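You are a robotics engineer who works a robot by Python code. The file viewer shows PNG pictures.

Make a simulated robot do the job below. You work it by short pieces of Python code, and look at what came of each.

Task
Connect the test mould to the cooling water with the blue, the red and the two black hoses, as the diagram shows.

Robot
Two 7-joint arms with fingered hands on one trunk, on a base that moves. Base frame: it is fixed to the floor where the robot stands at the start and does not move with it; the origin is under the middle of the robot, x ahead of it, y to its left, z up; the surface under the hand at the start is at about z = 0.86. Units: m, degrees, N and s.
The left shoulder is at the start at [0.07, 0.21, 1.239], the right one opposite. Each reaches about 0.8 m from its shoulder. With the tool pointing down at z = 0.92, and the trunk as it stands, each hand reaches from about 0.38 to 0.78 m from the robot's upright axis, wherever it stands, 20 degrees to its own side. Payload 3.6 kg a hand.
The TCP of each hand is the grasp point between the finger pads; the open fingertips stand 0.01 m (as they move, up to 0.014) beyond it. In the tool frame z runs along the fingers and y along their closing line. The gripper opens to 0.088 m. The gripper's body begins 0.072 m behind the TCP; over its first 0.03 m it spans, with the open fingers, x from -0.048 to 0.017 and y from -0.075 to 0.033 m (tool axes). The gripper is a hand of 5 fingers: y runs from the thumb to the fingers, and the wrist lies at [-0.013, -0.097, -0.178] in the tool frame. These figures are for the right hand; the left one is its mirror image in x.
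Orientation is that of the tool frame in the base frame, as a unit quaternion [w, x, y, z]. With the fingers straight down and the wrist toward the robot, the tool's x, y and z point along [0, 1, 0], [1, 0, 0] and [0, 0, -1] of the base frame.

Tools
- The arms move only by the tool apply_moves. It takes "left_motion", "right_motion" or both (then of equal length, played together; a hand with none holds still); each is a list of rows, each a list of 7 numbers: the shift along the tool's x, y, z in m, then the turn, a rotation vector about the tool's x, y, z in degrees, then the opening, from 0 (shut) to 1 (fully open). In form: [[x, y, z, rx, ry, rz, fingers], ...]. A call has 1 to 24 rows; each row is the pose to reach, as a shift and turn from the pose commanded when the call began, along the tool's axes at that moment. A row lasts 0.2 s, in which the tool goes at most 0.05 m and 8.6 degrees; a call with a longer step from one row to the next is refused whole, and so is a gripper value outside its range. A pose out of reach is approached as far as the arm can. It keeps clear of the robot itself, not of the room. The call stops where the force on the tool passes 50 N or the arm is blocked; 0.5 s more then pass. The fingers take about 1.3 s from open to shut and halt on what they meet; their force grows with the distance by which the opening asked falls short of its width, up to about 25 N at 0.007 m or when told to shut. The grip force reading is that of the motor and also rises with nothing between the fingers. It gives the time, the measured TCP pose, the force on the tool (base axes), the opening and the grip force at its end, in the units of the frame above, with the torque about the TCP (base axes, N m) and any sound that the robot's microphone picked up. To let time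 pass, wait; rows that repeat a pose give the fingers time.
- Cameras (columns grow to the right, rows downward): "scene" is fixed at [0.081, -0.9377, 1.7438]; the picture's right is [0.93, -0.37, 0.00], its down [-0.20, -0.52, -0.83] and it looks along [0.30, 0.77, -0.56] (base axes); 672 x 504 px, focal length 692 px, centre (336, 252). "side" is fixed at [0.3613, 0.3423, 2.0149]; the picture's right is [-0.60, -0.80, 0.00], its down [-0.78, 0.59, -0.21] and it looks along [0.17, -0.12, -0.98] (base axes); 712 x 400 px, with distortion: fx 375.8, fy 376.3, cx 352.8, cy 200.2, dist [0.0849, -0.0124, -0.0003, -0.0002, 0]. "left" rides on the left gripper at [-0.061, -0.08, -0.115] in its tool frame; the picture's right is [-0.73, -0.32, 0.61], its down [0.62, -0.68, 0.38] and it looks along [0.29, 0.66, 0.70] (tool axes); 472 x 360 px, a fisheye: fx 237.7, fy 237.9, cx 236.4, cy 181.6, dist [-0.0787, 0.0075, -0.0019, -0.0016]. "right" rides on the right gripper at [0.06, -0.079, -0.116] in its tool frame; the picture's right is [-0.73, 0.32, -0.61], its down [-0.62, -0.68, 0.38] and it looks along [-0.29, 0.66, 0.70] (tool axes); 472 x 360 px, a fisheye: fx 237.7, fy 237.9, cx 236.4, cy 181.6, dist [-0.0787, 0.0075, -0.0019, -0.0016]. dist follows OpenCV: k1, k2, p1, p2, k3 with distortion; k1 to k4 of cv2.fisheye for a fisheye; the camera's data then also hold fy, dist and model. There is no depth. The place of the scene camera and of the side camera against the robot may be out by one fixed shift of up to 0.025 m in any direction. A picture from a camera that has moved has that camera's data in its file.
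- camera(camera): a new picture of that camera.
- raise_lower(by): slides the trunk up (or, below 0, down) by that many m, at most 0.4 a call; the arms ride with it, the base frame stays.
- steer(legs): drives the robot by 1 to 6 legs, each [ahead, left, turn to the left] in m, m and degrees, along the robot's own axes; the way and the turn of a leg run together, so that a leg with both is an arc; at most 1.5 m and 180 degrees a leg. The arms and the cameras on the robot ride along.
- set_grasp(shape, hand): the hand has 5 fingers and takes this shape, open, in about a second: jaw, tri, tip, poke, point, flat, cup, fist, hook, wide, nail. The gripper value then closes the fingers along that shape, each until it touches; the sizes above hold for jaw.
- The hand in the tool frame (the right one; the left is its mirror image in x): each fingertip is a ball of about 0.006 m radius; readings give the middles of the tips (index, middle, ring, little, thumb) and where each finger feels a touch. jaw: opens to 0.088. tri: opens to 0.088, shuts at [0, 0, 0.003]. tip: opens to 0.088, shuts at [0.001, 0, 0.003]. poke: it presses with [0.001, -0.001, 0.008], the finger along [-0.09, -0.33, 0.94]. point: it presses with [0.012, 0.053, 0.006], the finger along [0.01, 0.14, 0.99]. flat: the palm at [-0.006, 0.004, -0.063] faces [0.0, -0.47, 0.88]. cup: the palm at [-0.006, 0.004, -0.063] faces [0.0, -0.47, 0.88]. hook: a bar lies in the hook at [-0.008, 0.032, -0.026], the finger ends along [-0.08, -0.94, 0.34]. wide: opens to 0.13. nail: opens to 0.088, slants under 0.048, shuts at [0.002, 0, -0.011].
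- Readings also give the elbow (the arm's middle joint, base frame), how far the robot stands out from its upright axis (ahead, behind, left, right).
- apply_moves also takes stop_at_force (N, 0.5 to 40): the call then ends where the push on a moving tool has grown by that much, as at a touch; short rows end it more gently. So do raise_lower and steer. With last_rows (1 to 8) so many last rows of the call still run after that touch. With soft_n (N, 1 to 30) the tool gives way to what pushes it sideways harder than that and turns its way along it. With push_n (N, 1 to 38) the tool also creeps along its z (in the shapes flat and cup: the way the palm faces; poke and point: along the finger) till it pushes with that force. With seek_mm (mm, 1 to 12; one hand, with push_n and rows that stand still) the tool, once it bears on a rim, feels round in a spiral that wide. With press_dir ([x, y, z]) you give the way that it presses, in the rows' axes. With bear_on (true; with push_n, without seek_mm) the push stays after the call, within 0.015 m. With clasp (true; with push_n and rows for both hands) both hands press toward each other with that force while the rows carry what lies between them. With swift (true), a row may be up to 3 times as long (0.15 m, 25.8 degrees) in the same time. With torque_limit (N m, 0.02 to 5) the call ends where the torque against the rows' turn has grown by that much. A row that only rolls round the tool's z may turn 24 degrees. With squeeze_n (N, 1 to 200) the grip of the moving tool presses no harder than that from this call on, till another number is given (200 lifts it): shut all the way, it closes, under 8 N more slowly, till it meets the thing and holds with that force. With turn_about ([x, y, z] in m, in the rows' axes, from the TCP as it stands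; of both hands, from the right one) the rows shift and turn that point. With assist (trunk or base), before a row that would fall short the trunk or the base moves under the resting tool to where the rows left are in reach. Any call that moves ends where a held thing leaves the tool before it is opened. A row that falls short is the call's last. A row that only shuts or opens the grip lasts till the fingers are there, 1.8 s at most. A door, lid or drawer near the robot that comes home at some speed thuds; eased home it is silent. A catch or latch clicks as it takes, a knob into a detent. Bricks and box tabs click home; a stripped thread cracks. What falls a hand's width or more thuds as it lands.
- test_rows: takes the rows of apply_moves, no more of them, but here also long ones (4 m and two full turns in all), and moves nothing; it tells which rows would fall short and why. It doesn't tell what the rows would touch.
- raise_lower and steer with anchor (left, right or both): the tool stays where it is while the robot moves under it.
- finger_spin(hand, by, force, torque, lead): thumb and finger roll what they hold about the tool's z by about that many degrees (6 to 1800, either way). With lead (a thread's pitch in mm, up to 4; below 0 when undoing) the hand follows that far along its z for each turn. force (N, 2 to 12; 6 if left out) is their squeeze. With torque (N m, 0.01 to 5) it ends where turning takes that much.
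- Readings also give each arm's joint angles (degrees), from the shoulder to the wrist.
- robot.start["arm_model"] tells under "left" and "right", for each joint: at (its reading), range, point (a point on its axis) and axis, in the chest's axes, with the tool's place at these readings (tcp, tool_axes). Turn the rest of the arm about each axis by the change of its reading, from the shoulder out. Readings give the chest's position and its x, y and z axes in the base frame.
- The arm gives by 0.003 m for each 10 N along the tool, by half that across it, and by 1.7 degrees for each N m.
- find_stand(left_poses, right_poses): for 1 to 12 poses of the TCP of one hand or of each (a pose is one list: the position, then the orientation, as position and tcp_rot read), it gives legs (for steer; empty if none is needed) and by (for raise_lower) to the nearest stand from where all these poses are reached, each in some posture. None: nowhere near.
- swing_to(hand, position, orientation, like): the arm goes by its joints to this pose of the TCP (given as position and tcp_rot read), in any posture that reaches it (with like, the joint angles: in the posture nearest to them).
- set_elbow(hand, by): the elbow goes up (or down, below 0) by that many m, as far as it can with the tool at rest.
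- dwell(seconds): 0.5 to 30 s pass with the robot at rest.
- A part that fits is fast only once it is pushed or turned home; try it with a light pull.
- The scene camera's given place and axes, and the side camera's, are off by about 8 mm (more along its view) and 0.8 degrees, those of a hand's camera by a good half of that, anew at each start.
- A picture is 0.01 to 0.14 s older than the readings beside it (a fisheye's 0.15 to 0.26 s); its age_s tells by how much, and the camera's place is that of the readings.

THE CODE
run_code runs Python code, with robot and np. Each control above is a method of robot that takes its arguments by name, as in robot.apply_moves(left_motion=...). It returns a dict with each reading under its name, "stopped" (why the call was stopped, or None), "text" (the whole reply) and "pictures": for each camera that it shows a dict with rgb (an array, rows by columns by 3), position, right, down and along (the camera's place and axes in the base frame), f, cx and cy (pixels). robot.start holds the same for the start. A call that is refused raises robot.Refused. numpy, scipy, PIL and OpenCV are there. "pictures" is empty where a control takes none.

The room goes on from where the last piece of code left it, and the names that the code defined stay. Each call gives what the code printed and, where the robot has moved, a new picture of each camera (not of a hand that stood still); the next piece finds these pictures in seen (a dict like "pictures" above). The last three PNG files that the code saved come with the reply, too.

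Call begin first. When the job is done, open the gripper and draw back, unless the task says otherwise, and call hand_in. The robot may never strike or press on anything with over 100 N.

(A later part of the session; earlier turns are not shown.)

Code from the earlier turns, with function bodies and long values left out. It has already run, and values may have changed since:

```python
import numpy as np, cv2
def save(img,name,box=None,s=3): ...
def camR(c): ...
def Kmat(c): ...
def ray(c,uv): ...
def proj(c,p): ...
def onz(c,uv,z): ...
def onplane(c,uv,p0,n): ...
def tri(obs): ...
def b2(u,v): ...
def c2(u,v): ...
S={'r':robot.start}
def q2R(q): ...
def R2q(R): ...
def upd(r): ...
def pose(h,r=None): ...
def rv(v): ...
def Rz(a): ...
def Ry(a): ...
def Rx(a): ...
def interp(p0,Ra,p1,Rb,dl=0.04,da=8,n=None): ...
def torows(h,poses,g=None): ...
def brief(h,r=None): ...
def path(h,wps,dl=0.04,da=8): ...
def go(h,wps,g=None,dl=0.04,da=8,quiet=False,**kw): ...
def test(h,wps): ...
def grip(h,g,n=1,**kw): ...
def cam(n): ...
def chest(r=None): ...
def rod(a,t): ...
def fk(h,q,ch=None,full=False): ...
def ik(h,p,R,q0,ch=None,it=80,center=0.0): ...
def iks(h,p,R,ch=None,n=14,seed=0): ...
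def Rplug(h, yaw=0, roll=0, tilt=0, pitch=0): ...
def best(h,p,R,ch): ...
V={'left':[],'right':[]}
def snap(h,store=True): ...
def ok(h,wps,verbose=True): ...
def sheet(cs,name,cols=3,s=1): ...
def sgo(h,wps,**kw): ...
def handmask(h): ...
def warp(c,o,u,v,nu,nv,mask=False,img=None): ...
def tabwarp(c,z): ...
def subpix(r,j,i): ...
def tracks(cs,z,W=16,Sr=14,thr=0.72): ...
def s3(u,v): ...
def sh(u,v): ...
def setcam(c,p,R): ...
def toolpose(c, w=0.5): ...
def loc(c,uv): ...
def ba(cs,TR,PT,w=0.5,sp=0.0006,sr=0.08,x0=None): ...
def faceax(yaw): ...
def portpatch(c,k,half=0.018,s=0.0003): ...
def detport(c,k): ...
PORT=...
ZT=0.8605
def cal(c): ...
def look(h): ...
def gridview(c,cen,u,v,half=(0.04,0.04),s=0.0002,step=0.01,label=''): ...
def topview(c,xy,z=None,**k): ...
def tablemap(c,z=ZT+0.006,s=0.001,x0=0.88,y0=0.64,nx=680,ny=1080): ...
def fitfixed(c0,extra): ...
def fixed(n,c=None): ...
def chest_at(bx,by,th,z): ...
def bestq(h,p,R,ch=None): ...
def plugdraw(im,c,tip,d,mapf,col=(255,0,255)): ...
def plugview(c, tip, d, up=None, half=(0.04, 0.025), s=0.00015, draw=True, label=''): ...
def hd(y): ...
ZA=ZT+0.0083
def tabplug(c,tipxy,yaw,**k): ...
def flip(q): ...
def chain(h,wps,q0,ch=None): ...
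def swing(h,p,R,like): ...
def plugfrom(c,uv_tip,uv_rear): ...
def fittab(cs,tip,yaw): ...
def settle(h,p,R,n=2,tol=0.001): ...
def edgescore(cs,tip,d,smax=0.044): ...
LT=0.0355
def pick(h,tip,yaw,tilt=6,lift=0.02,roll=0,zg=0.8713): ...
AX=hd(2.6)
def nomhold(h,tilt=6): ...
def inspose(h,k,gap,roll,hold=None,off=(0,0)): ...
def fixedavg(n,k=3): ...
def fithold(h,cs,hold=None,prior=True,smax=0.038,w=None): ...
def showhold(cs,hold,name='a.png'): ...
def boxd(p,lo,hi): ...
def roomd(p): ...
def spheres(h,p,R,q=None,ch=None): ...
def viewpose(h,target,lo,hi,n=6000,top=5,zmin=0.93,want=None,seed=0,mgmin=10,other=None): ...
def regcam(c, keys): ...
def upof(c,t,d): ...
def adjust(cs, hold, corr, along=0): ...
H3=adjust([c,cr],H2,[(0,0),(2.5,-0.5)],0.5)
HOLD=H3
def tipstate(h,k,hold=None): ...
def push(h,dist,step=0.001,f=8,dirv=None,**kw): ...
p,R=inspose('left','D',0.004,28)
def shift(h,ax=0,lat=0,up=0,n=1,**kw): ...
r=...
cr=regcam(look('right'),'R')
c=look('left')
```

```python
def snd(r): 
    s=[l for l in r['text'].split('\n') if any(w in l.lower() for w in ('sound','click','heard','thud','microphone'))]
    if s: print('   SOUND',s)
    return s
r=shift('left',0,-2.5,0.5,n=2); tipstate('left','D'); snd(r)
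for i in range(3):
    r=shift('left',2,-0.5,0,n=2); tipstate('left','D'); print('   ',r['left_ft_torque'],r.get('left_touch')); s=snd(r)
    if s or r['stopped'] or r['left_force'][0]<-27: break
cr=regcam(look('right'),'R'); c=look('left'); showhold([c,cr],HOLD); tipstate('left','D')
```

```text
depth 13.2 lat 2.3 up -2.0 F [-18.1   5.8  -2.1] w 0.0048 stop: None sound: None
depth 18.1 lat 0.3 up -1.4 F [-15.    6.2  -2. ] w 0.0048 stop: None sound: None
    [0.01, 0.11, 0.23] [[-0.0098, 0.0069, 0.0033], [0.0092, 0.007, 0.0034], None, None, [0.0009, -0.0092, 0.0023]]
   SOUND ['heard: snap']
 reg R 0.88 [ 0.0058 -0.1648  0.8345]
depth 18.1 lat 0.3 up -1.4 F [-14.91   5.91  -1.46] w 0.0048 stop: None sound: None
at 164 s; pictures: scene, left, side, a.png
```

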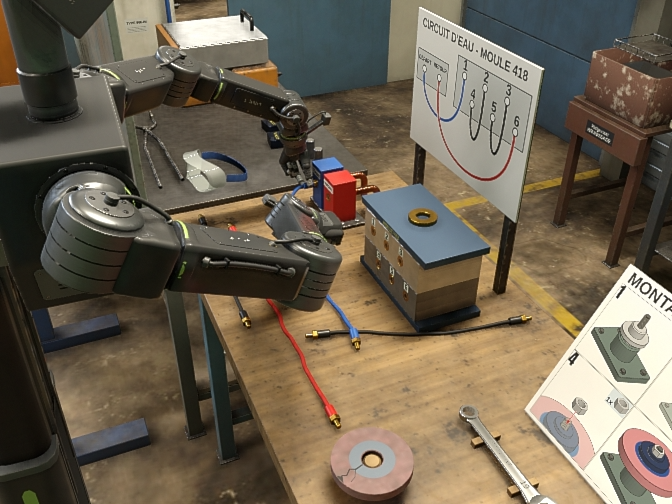

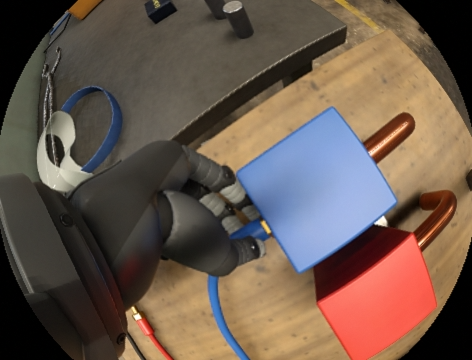

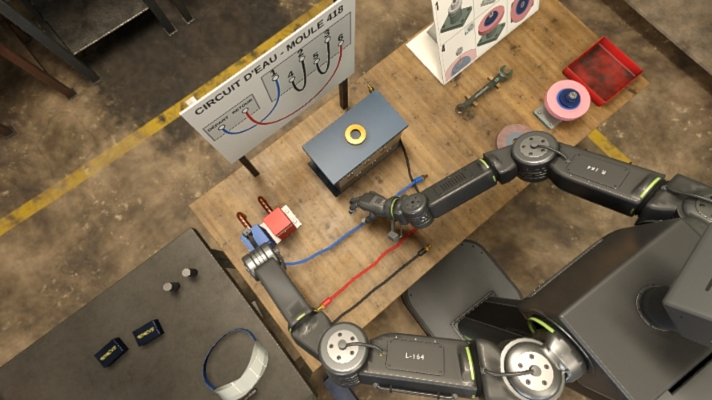

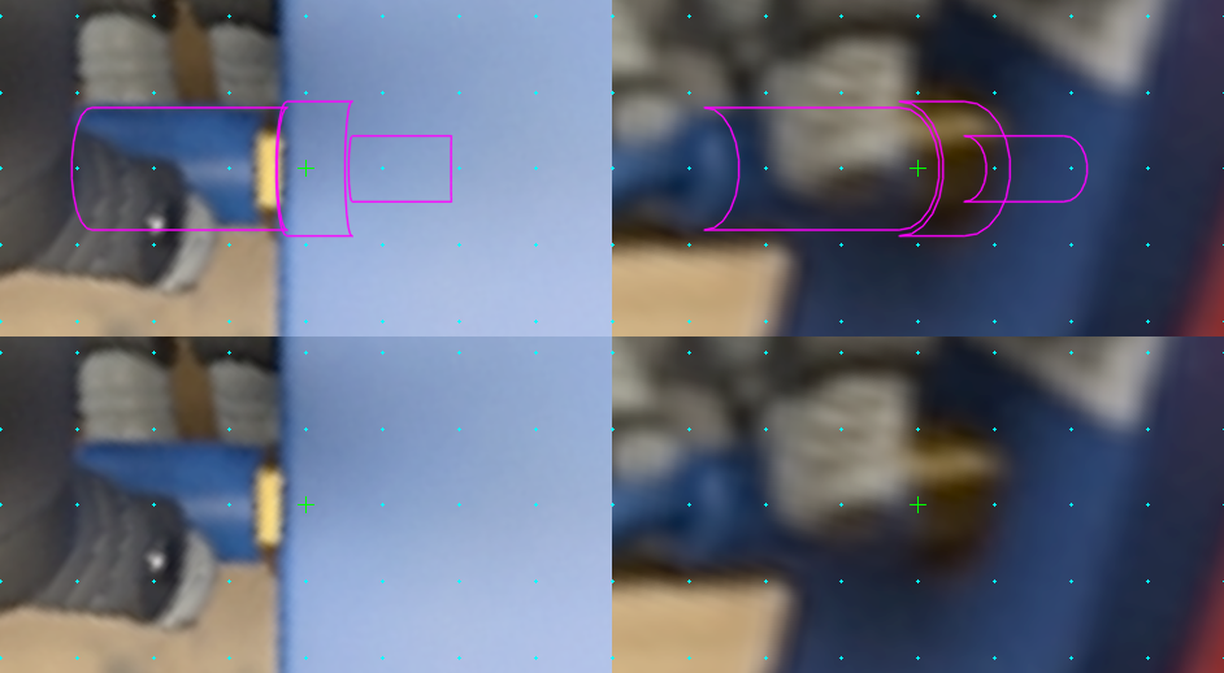

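```python
r=shift('left',-3,1.5,0,n=2); tipstate('left','D'); snd(r)
for i in range(5):
    r=shift('left',-1.5,0,0); tipstate('left','D'); snd(r)
    if r['left_force'][0]>4: break
r=shift('left',1.5,0,0); tipstate('left','D')
r=grip('left',0.36,2); snd(r); brief('left')
p,R=pose('left')
r=sgo('left',[(p-R[:,2]*0.03-AX*0.003,R),(p-R[:,2]*0.05-AX*0.06+[0,0,0.02],R)],dl=0.012); snd(r)
cr=regcam(look('right'),'R'); c=look('left')
sheet([plugview(x,PORT['D']+AX*0.0145,AX,upof(x,PORT['D'],AX)) for x in (c,cr)],'a.png',2,1.3)
save(tablemap(fixed('side')),'b.png',None,1)
```

```text
depth 17.7 lat 0.4 up -1.2 F [-8.7  4.6 -1.8] w 0.0049 stop: None sound: None
depth 16.4 lat 0.8 up -1.0 F [-7.1  3.9 -1.5] w 0.0049 stop: None sound: None
depth 15.9 lat 0.4 up -1.0 F [-3.7  3.1 -0.3] w 0.0047 stop: None sound: None
depth 15.3 lat 0.2 up -1.0 F [0.4 5.5 0.2] w 0.0047 stop: None sound: None
depth 15.1 lat 0.1 up -0.6 F [ 0.6  3.6 -1.6] w 0.0046 stop: None sound: None
depth 15.0 lat -1.9 up -1.0 F [ 4.9  3.1 -0.4] w 0.0046 stop: None sound: None
depth 15.0 lat -1.8 up -0.9 F [ 4.7  2.3 -0.8] w 0.0046 stop: None sound: None
left t 169.8 p [0.5578 0.5076 0.9333] F [0.7, 0.5, 0.8] T [0.04, -0.04, 0.0] w 0.0326 gf 0.1 J [78.0, 57.5, -108.5, 55.4, -89.6, 55.1, -80.4] stop: None
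left t 172.0 p [0.4863 0.5273 0.9967] F [0.4, -0.4, 0.9] T [-0.01, 0.03, 0.02] w 0.0326 gf 0.1 J [87.1, 76.9, -107.7, 80.0, -98.4, 62.9, -75.0] stop: None
   err 0.0022 0.23
 reg R 0.89 [ 0.0153 -0.4369  1.0567]
at 173 s; pictures: scene, left, side, a.png, b.png
```

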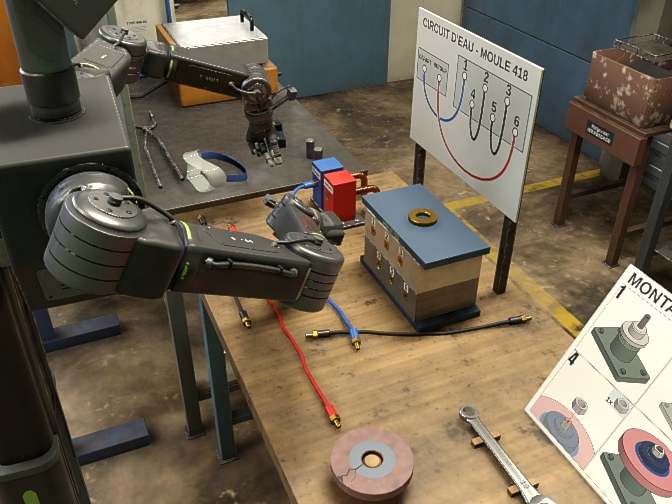

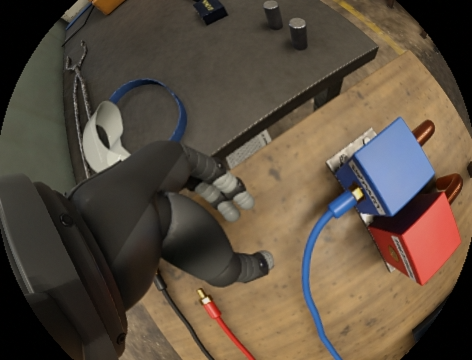

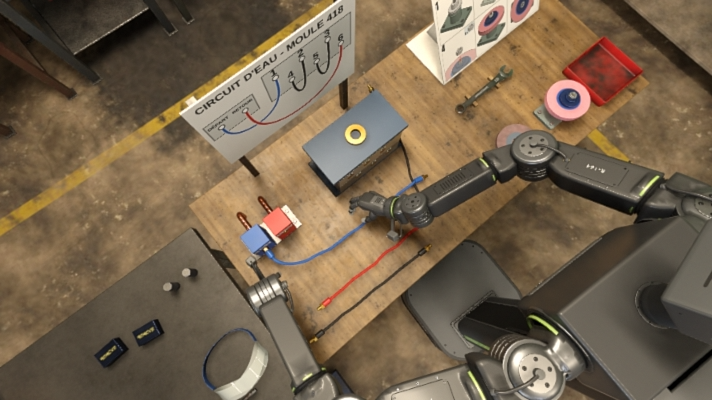

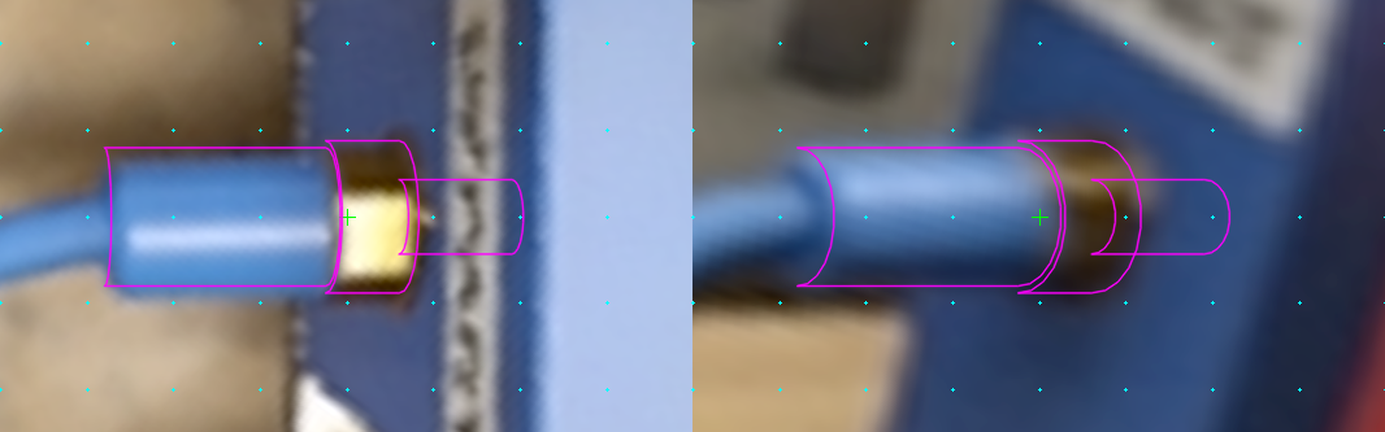

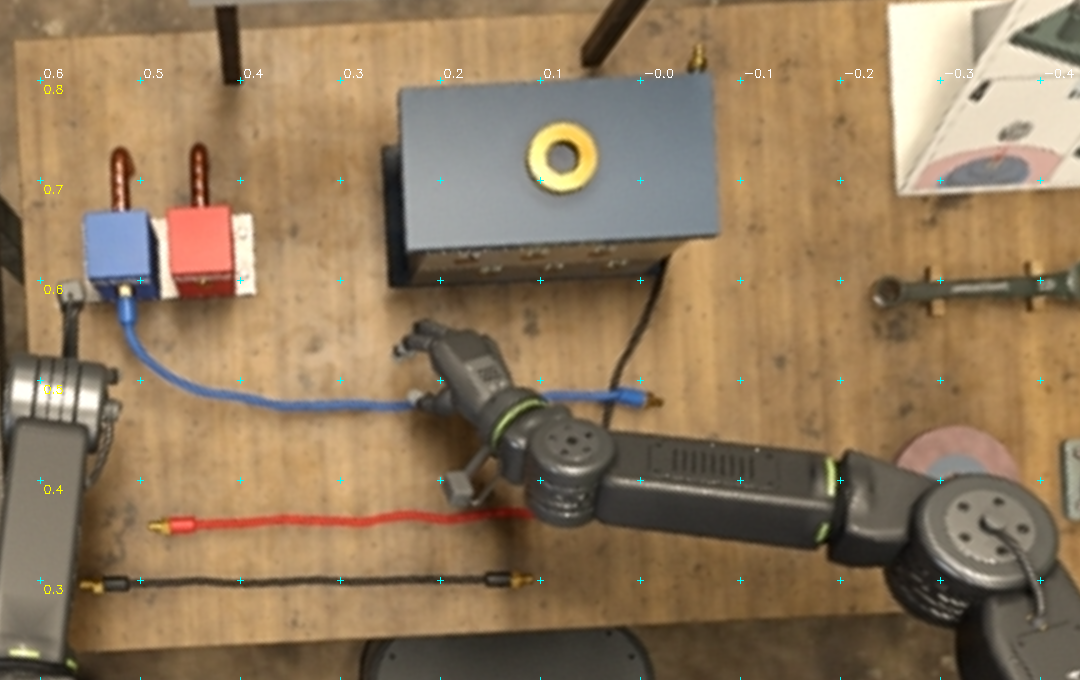

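```python
sgo('right',[((0.46,0.0,1.03),Rplug('right',110)),((0.45,-0.25,1.10),Rplug('right',100))])
def handview(c,x):
    R=c['tR']; return gridview(c,c['tp']+R@np.array([x,0,-0.04]),R[:,1],R[:,2],(0.07,0.06),0.00025,label='x=%g'%x)
cg=cal(V['left'][5]); 
sheet([handview(c,-0.008),handview(c,-0.012)],'a.png',2,1.3)
print(S['r']['left_grip_width'],S['r']['left_fingertips'])
```

```text
right t 176.7 p [ 0.4483 -0.2474  1.1052] F [-0.5, -0.1, 0.1] T [0.01, 0.01, -0.02] w 0.0238 gf 0.0 J [95.4, 76.6, -102.6, 133.2, -124.7, 60.1, -123.4] stop: None
   err 0.0061 0.22
0.0326 [[-0.0077, 0.0219, 0.0044], [0.007, 0.0222, 0.003], [0.0207, -0.0062, -0.046], [0.0312, -0.0073, -0.0512], [-0.0002, -0.023, 0.0024]]
at 177 s; pictures: scene, right, side, a.png
```

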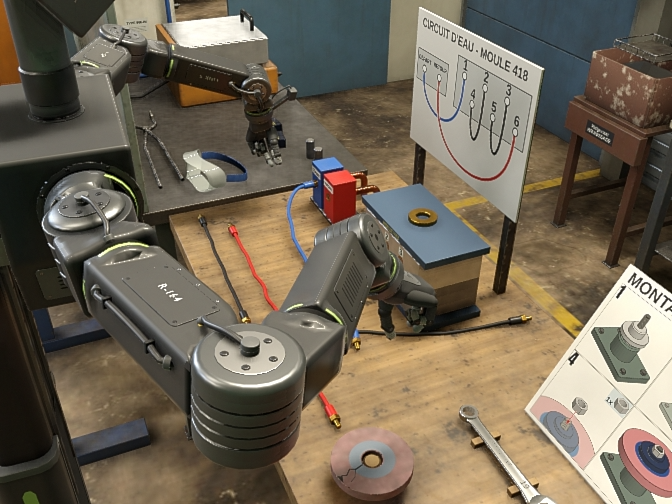

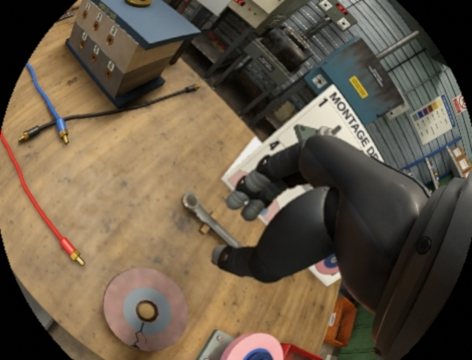

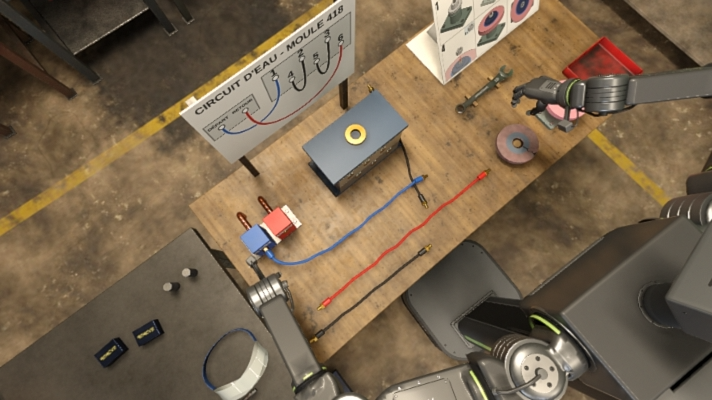

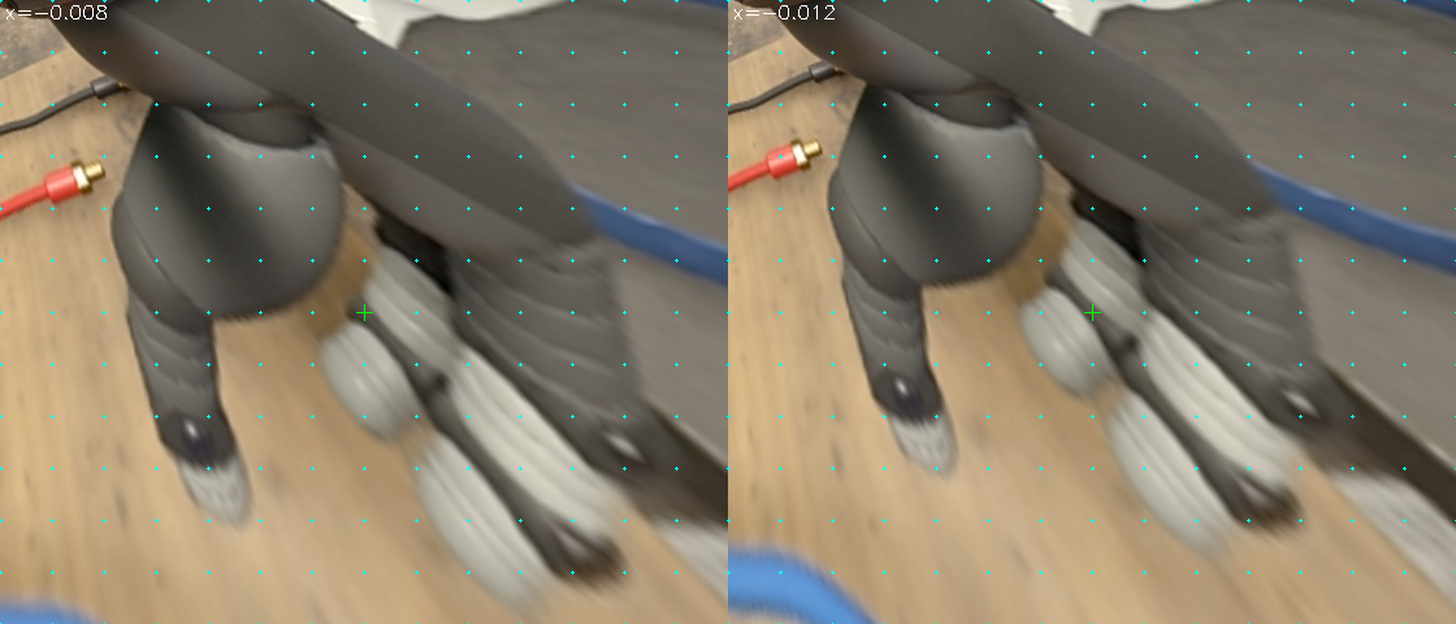

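```python
r=upd(robot.raise_lower(by=0.05)); print(r['chest position'])
sd=fixed('side'); save(tablemap(sd),'b.png',None,1)
tip=np.array([0.477,-0.022,ZA]); yaw=-95; g=tip-hd(yaw)*LT; g[2]=0.8713
wp=[(g+[0,0,0.08],Rplug('left',yaw,0,6)),(g,Rplug('left',yaw,0,6)),((0.45,0.08,0.96),Rplug('left',-50,20,6)),(PORT['1']-[0.07,0,0],Rplug('left',2.6,35,6)),(PORT['1']-[0.018,0,0],Rplug('left',2.6,35,6))]
for q0 in ([80,30,-110,90,-140,55,-80],[80,30,-110,90,40,-55,100]): chain('left',wp,q0); print()
print(ok('left',[((0.46,0.36,1.05),Rplug('left',-40,20,6)),((0.47,0.15,1.0),Rplug('left',-80,5,6))]+wp))
```

```text
[0.0029, 0.0012, 1.3604]
0 [0.4801 0.0134 0.9513] 10 [  79.   21. -122.  101. -154.   58.  -69.] [0.36 0.3  1.29]
1 [0.4801 0.0134 0.8713] 2 [  69.   16. -124.   87. -162.   51.  -65.] [0.35 0.27 1.24]
2 [0.45 0.08 0.96] 11 [  86.   25. -124.  104. -123.   64.  -43.] [0.36 0.32 1.33]
3 [0.5256 0.1923 0.9759] 19 [  85.   41. -118.   90. -101.   58.  -29.] [0.32 0.39 1.33]
4 [0.5776 0.1923 0.9759] 23 [  84.   34. -116.   75.  -93.   58.  -39.] [0.34 0.36 1.32]

0 [0.4801 0.0134 0.9513] 20 [  72.   24. -112.  101.   24.  -61.  103.] [0.34 0.31 1.26]
1 [0.4801 0.0134 0.8713] 23 [  59.   21. -109.   87.   14.  -54.  101.] [0.32 0.29 1.2 ]
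2 [0.45 0.08 0.96] 14 [  84.   26. -122.  104.   56.  -65.  136.] [0.35 0.32 1.32]
3 [0.5256 0.1923 0.9759] 18 [  83.   41. -115.   91.   78.  -60.  151.] [0.31 0.39 1.32]
4 [0.5776 0.1923 0.9759] 22 [  83.   34. -115.   75.   86.  -59.  141.] [0.34 0.36 1.32]

True
at 178 s; pictures: scene, right, left, side, b.png
```

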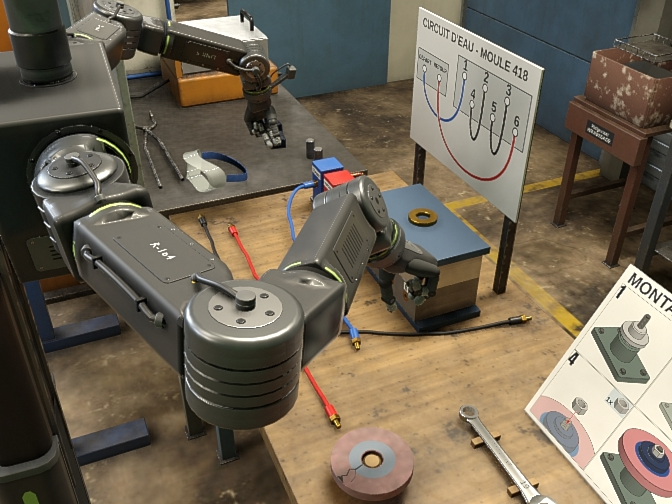

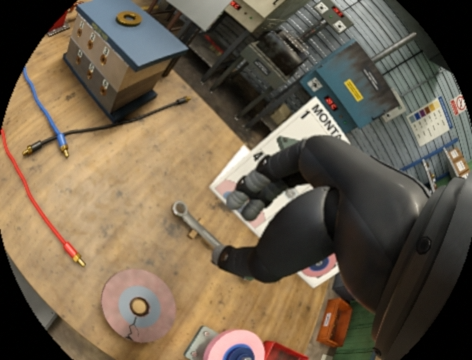

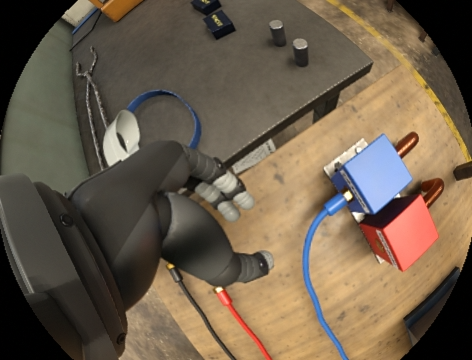

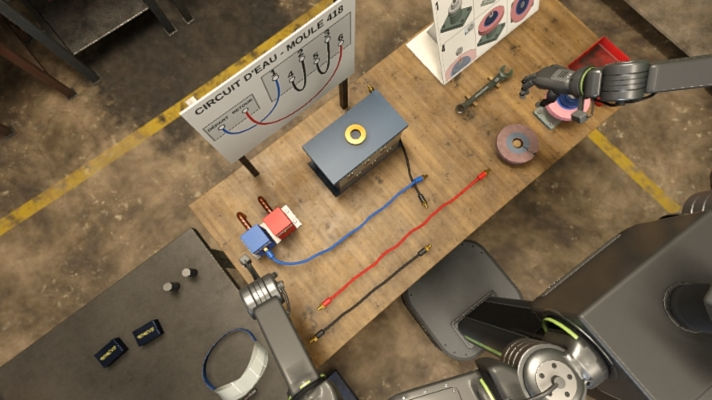

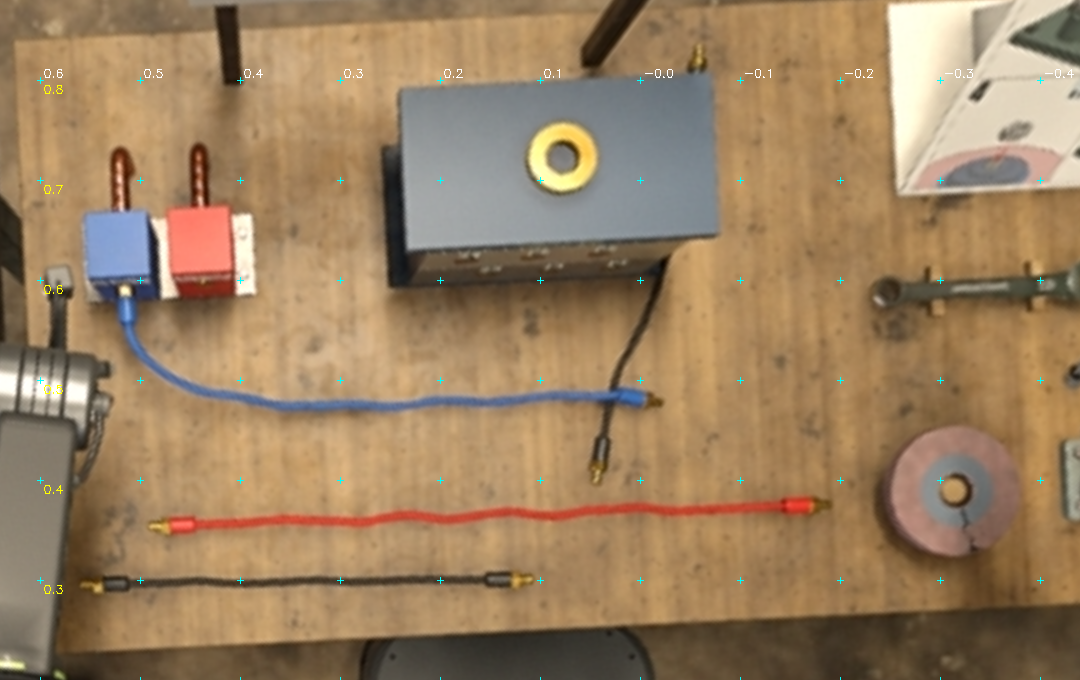

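```python
def frommap(u,v): return np.array([0.88-v*0.001,0.64-u*0.001,ZA])
def tipyaw(a,b):
    a,b=frommap(*a),frommap(*b); d=a-b; return a,np.degrees(np.arctan2(d[1],d[0]))
tip,yaw=tipyaw((597,485),(603,437)); print(tip,yaw)
g=tip-hd(yaw)*LT; g[2]=0.8713; Rg=Rplug('right',yaw,0,6)
wp=[((0.45,-0.1,1.03),Rplug('right',130,0,3)),(g+[0,0,0.09],Rg),(g+[0,0,0.035],Rg)]
print(ok('right',wp+[(g,Rg),(g+[0,0.04,0.0],Rg)]))
sgo('right',wp,g=0.38)
c=look('right'); tip,yaw=fittab([c],tip,yaw)
save(tabplug(c,tip,yaw),'a.png',None,1.3)
```

```text
[0.395  0.043  0.8688] 172.8749836510982
True
right t 182.4 p [0.4312 0.038  0.9061] F [-0.1, 0.3, -0.3] T [-0.01, -0.01, -0.03] w 0.0308 gf 0.1 J [86.2, 3.9, -146.0, 80.3, -158.7, -10.0, -107.3] stop: None
   err 0.0012 0.19
plug [0.3956 0.0392 0.8688] 178.7 score 579
at 183 s; pictures: scene, right, side, a.png
```

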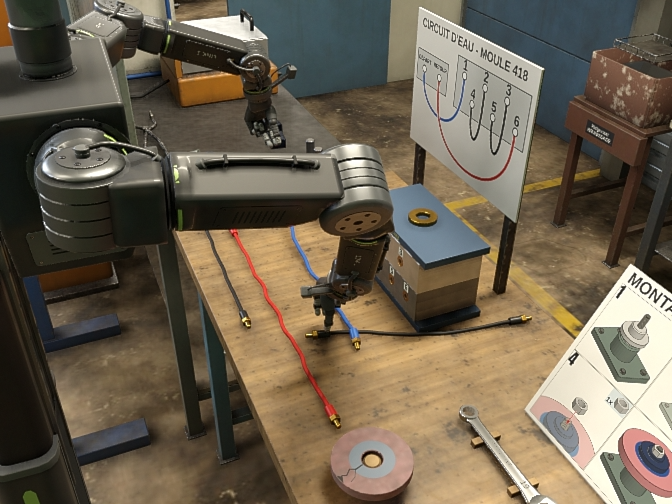

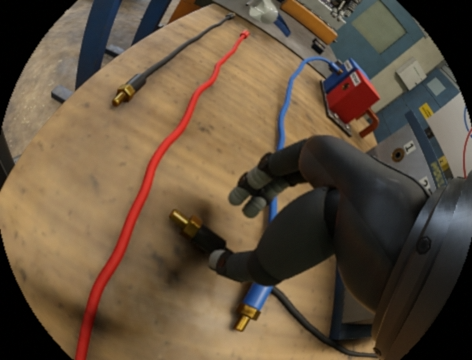

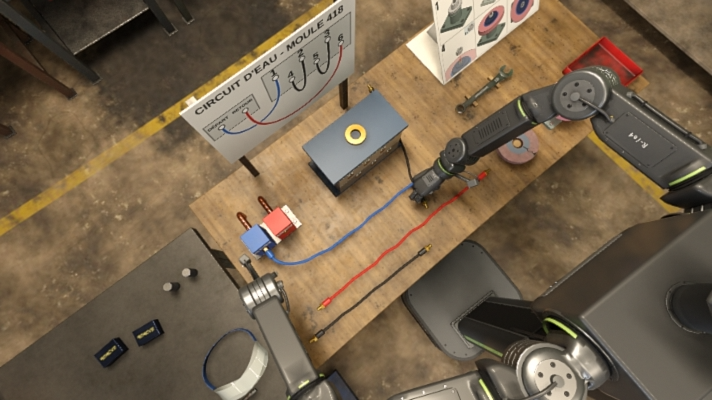

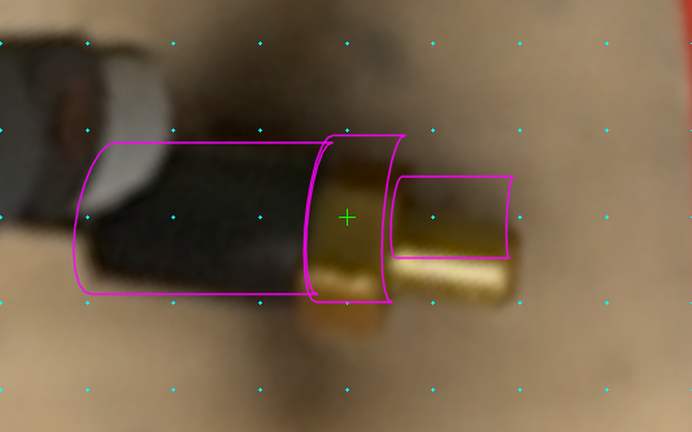

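```python
tip,yaw=np.array([0.3955,0.0442,ZA]),172.0
save(tabplug(c,tip,yaw),'a.png',None,1.3)
r=pick('right',tip,yaw,lift=0.003)
p,R=pose('right')
r=sgo('right',[(p+[0.0,0.045,0],Rz(-3)@R)],dl=0.01); print(r.get('right_touch'))
p,R=pose('right'); go('right',[(np.r_[p[:2],0.8722],R)],quiet=True)
grip('right',0.36,1)
sgo('right',[(p+[0,0,0.06],R),((0.45,-0.1,1.03),Rplug('right',130,0,3)),((0.45,-0.28,1.12),Rplug('right',100,0,0))])
sd=fixed('side'); save(tablemap(sd),'b.png',None,1)
```

```text
right t 187.8 p [0.4293 0.04   0.871 ] F [0.4, -0.9, -0.5] T [0.0, 0.0, -0.02] w 0.0067 gf 24.8 J [79.8, 3.6, -145.0, 74.5, -159.2, -9.7, -109.4] stop: None
[[0.0106, 0.0037, 0.003], [-0.0042, 0.009, 0.0025], None, None, [-0.0019, -0.0095, 0.0032]]
right t 188.7 p [0.4291 0.0388 0.875 ] F [-0.5, 0.3, -0.7] T [-0.01, 0.04, 0.02] w 0.0088 gf 19.3 J [80.4, 3.8, -144.9, 75.3, -159.2, -9.4, -109.4] stop: None
   err 0.0016 0.11
[[0.0046, 0.01, 0.0039], [-0.0069, 0.006, 0.0032], None, None, [0.0027, -0.0072, 0.0029]]
right t 190.3 p [0.4304 0.0852 0.8752] F [-0.4, -0.3, -0.6] T [-0.01, 0.02, 0.0] w 0.0085 gf 17.6 J [79.4, -3.0, -145.1, 71.0, -156.0, -7.5, -105.4] stop: None
   err 0.0019 0.49
[[0.0061, 0.0079, 0.0045], [-0.0076, 0.0075, 0.0038], None, None, [0.0002, -0.008, 0.0029]]
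right t 196.3 p [ 0.45   -0.2799  1.1227] F [-0.2, 0.1, -0.6] T [-0.01, 0.01, 0.0] w 0.0323 gf 0.0 J [104.8, 79.5, -120.8, 129.2, -128.7, 49.9, -125.4] stop: None
   err 0.0027 0.16
at 196 s; pictures: scene, right, side, a.png, b.png
```

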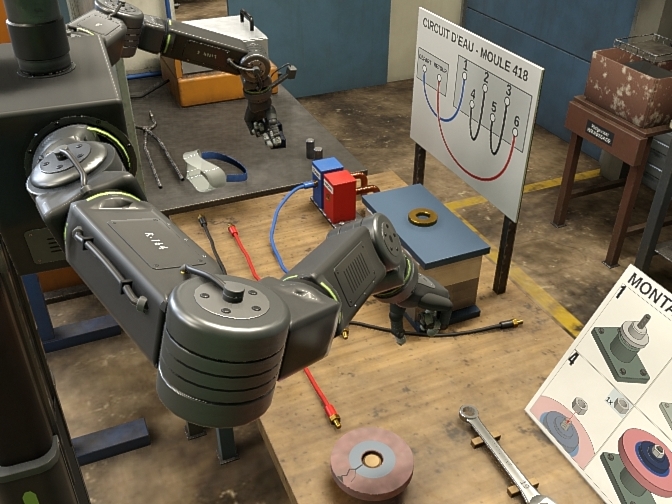

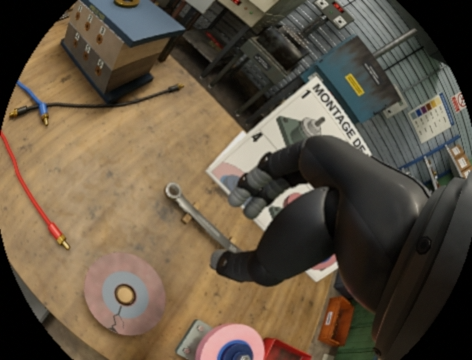

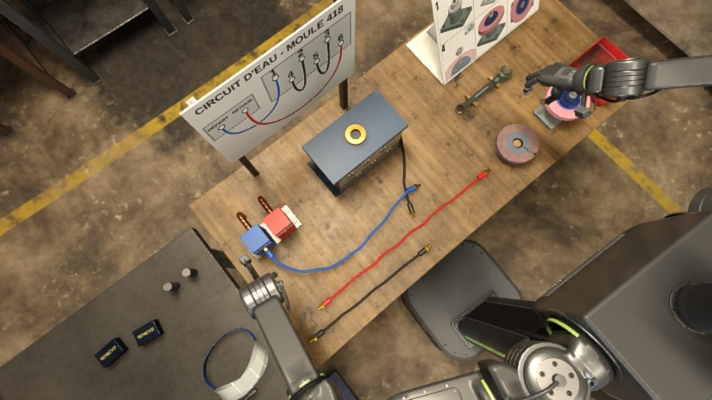

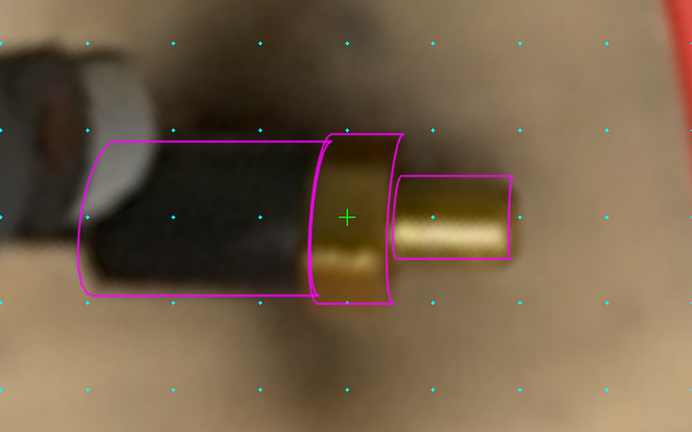

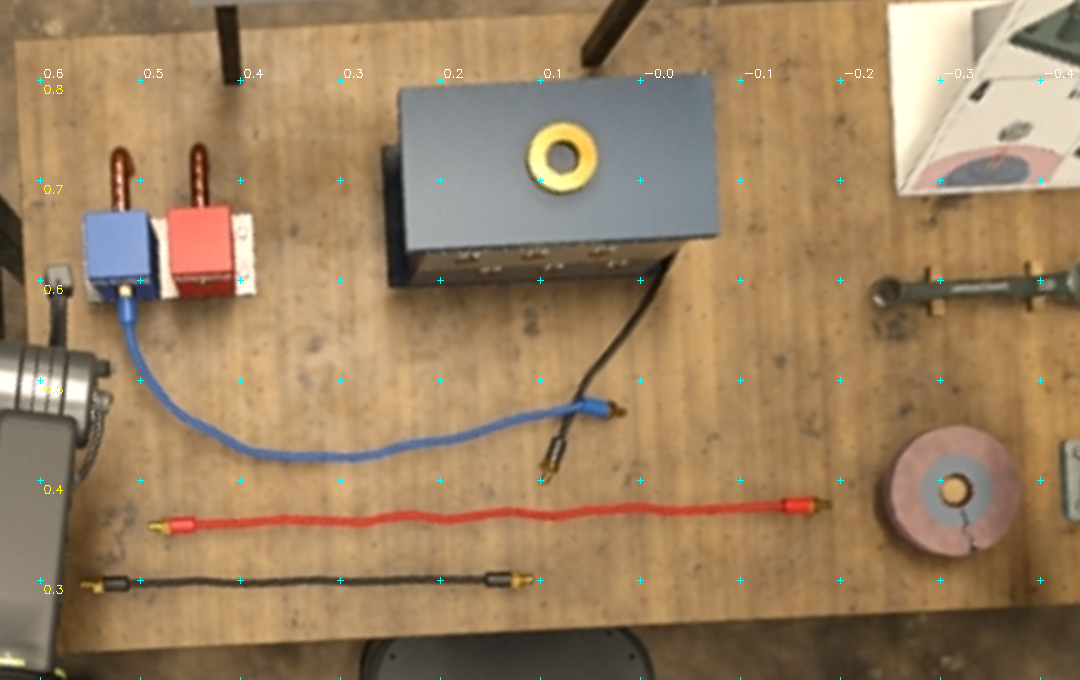

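```python
g=np.array([0.447,0.16,0.8708]); Rg=Rplug('left',-74,0,0)
sgo('left',[((0.46,0.36,1.08),Rplug('left',-40,20,6)),((0.46,0.25,1.08),Rplug('left',-74,8,0))])
p,R=pose('left'); swing('left',p,R,flip(S['r']['left_joint angles']))
sgo('left',[(g+[0,0,0.08],Rg),(g+[0,0,0.03],Rg)],g=0.32)
c=look('left')
save(gridview(c,(g[0],g[1],ZT+0.004),hd(-74),-hd(16),(0.08,0.04),0.0002),'a.png',None,1.3)
```

```text
left t 199.9 p [0.4611 0.2496 1.0792] F [-0.7, 0.2, -0.3] T [0.01, 0.05, -0.02] w 0.0326 gf 0.0 J [86.1, 64.2, -105.5, 123.7, -132.2, 71.1, -94.0] stop: None
   err 0.0014 0.26
left t 203.4 p [0.4612 0.2494 1.0801] F [-0.3, -0.4, 0.2] T [0.0, 0.0, -0.03] w 0.0322 gf 0.0 J [80.8, 64.5, -100.4, 123.3, 46.4, -72.1, 84.8] stop: None
left t 205.1 p [0.4477 0.1593 0.9018] F [-0.5, 0.4, 0.8] T [0.01, -0.02, 0.03] w 0.0296 gf 0.1 J [58.6, 40.2, -109.0, 105.6, 12.8, -70.8, 111.6] stop: None
   err 0.0014 0.39
at 206 s; pictures: scene, left, side, a.png
```

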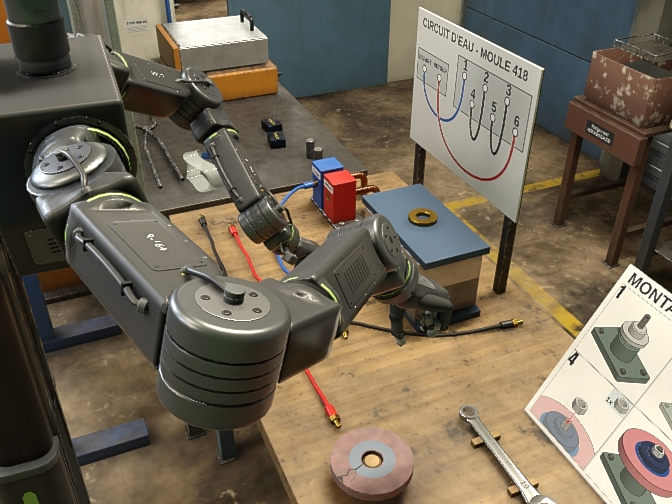

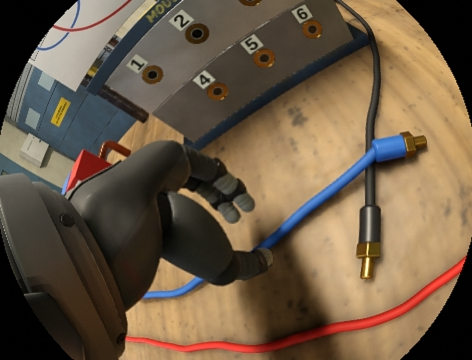

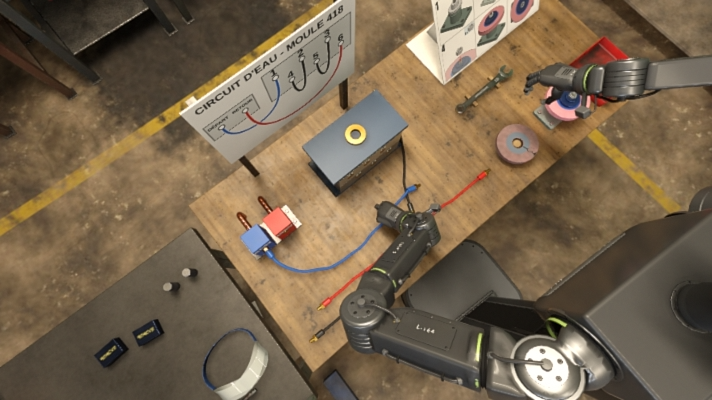

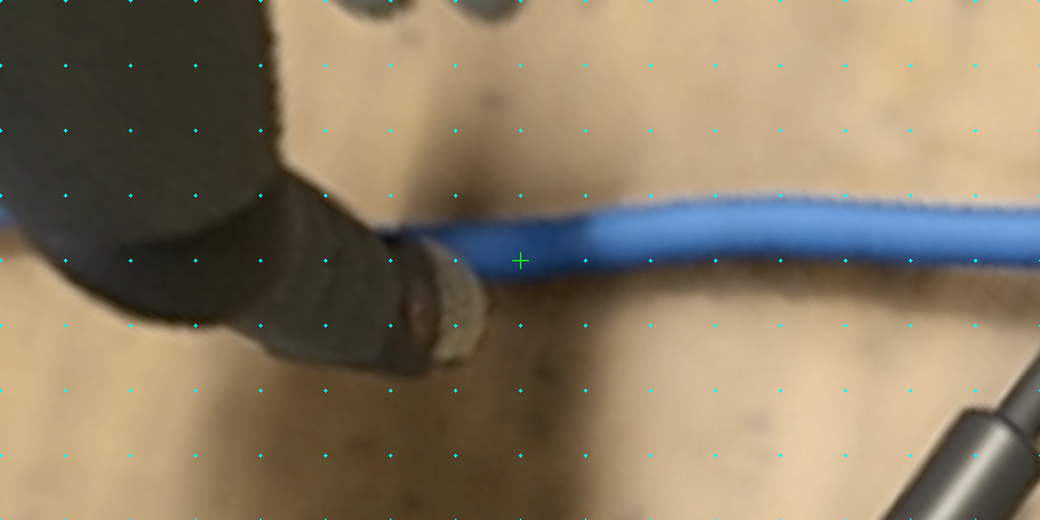

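```python
g=g+hd(16)*0.0015; Rg=Rplug('left',-72,0,0)
go('left',[(g+[0,0,0.012],Rg)],quiet=True); r=go('left',[(g,Rg)],dl=0.004,stop_at_force=3)
r=grip('left',0.0,2,squeeze_n=12); brief('left'); print(r.get('left_touch'))
r=sgo('left',[(g+[0,0,0.06],Rg)],dl=0.012); print(r.get('left_touch'))
r=sgo('left',[(g+[0.015,-0.038,0.06],Rplug('left',-86,0,0))],dl=0.012); print(r.get('left_touch'))
sd=fixed('side'); save(tablemap(sd),'b.png',None,1)
```

```text
left t 207.4 p [0.4472 0.1597 0.8716] F [0.2, -0.1, -0.6] T [0.03, 0.01, 0.0] w 0.0296 gf 0.0 J [55.7, 37.0, -109.8, 99.4, 10.9, -69.4, 114.7] stop: None
   err 0.0016 0.12
left t 209.4 p [0.4475 0.1605 0.8734] F [-1.8, 0.5, 4.3] T [0.05, 0.04, 0.04] w 0.0 gf 11.8 J [55.9, 37.1, -109.7, 99.6, 11.0, -69.6, 114.6] stop: None
None
left t 211.1 p [0.4482 0.1617 0.9285] F [-0.9, 0.1, 0.2] T [-0.03, -0.02, 0.04] w 0.0 gf 11.4 J [61.0, 41.6, -107.9, 110.1, 15.5, -75.4, 111.4] stop: None
   err 0.0026 0.16
None
left t 212.9 p [0.4635 0.1212 0.9319] F [-0.4, -0.6, 0.5] T [0.02, 0.0, -0.02] w 0.0 gf 11.9 J [64.0, 38.0, -109.9, 107.4, 15.5, -66.9, 102.6] stop: None
   err 0.0016 0.35
None
at 213 s; pictures: scene, left, side, b.png
```

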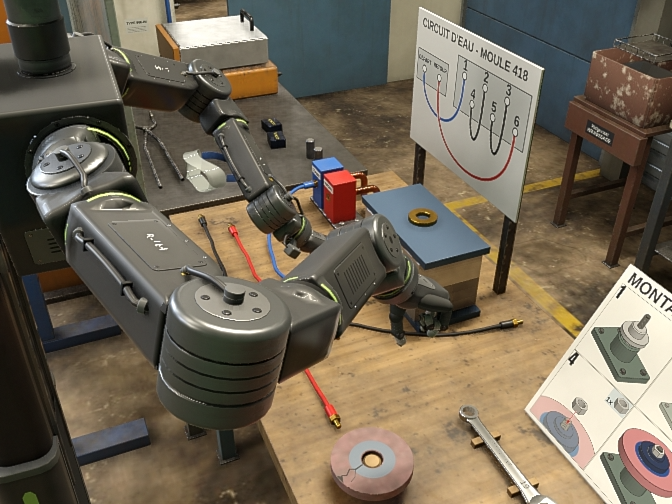

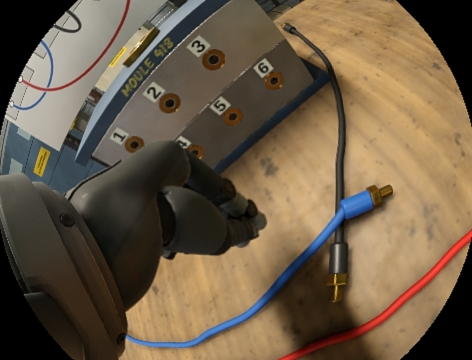

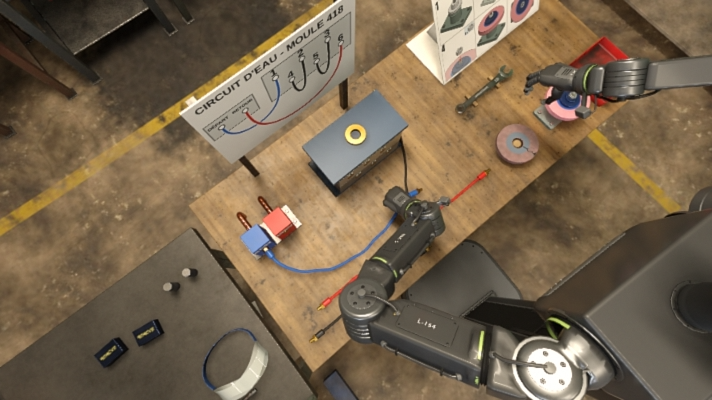

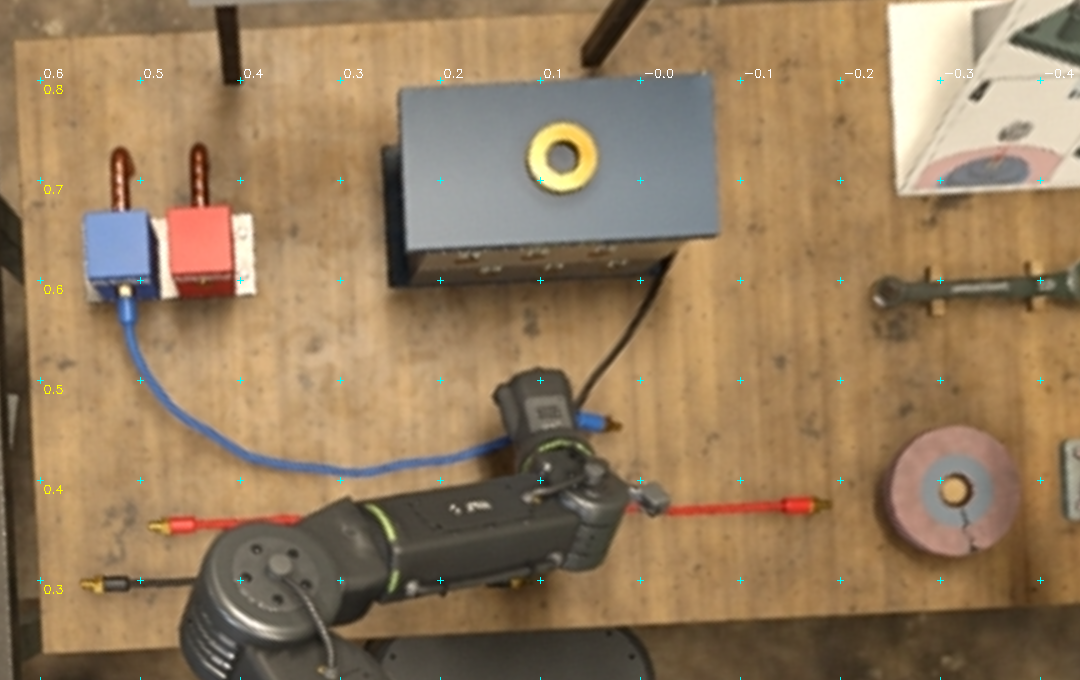

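```python
grip('left',0.32,1)
sgo('left',[((0.455,0.19,0.93),Rplug('left',-78,0,0))])
c=look('left')
save(gridview(c,(0.44,0.11,ZT+0.007),(0,-1,0),(-1,0,0),(0.11,0.06),0.0002),'a.png',None,1.2)
```

```text
left t 217.2 p [0.4536 0.1905 0.9268] F [-0.3, -0.5, -0.1] T [-0.01, 0.02, 0.0] w 0.0278 gf 0.0 J [62.8, 47.6, -110.1, 110.2, 13.5, -65.7, 106.2] stop: None
   err 0.0035 0.43
at 218 s; pictures: scene, left, side, a.png
```

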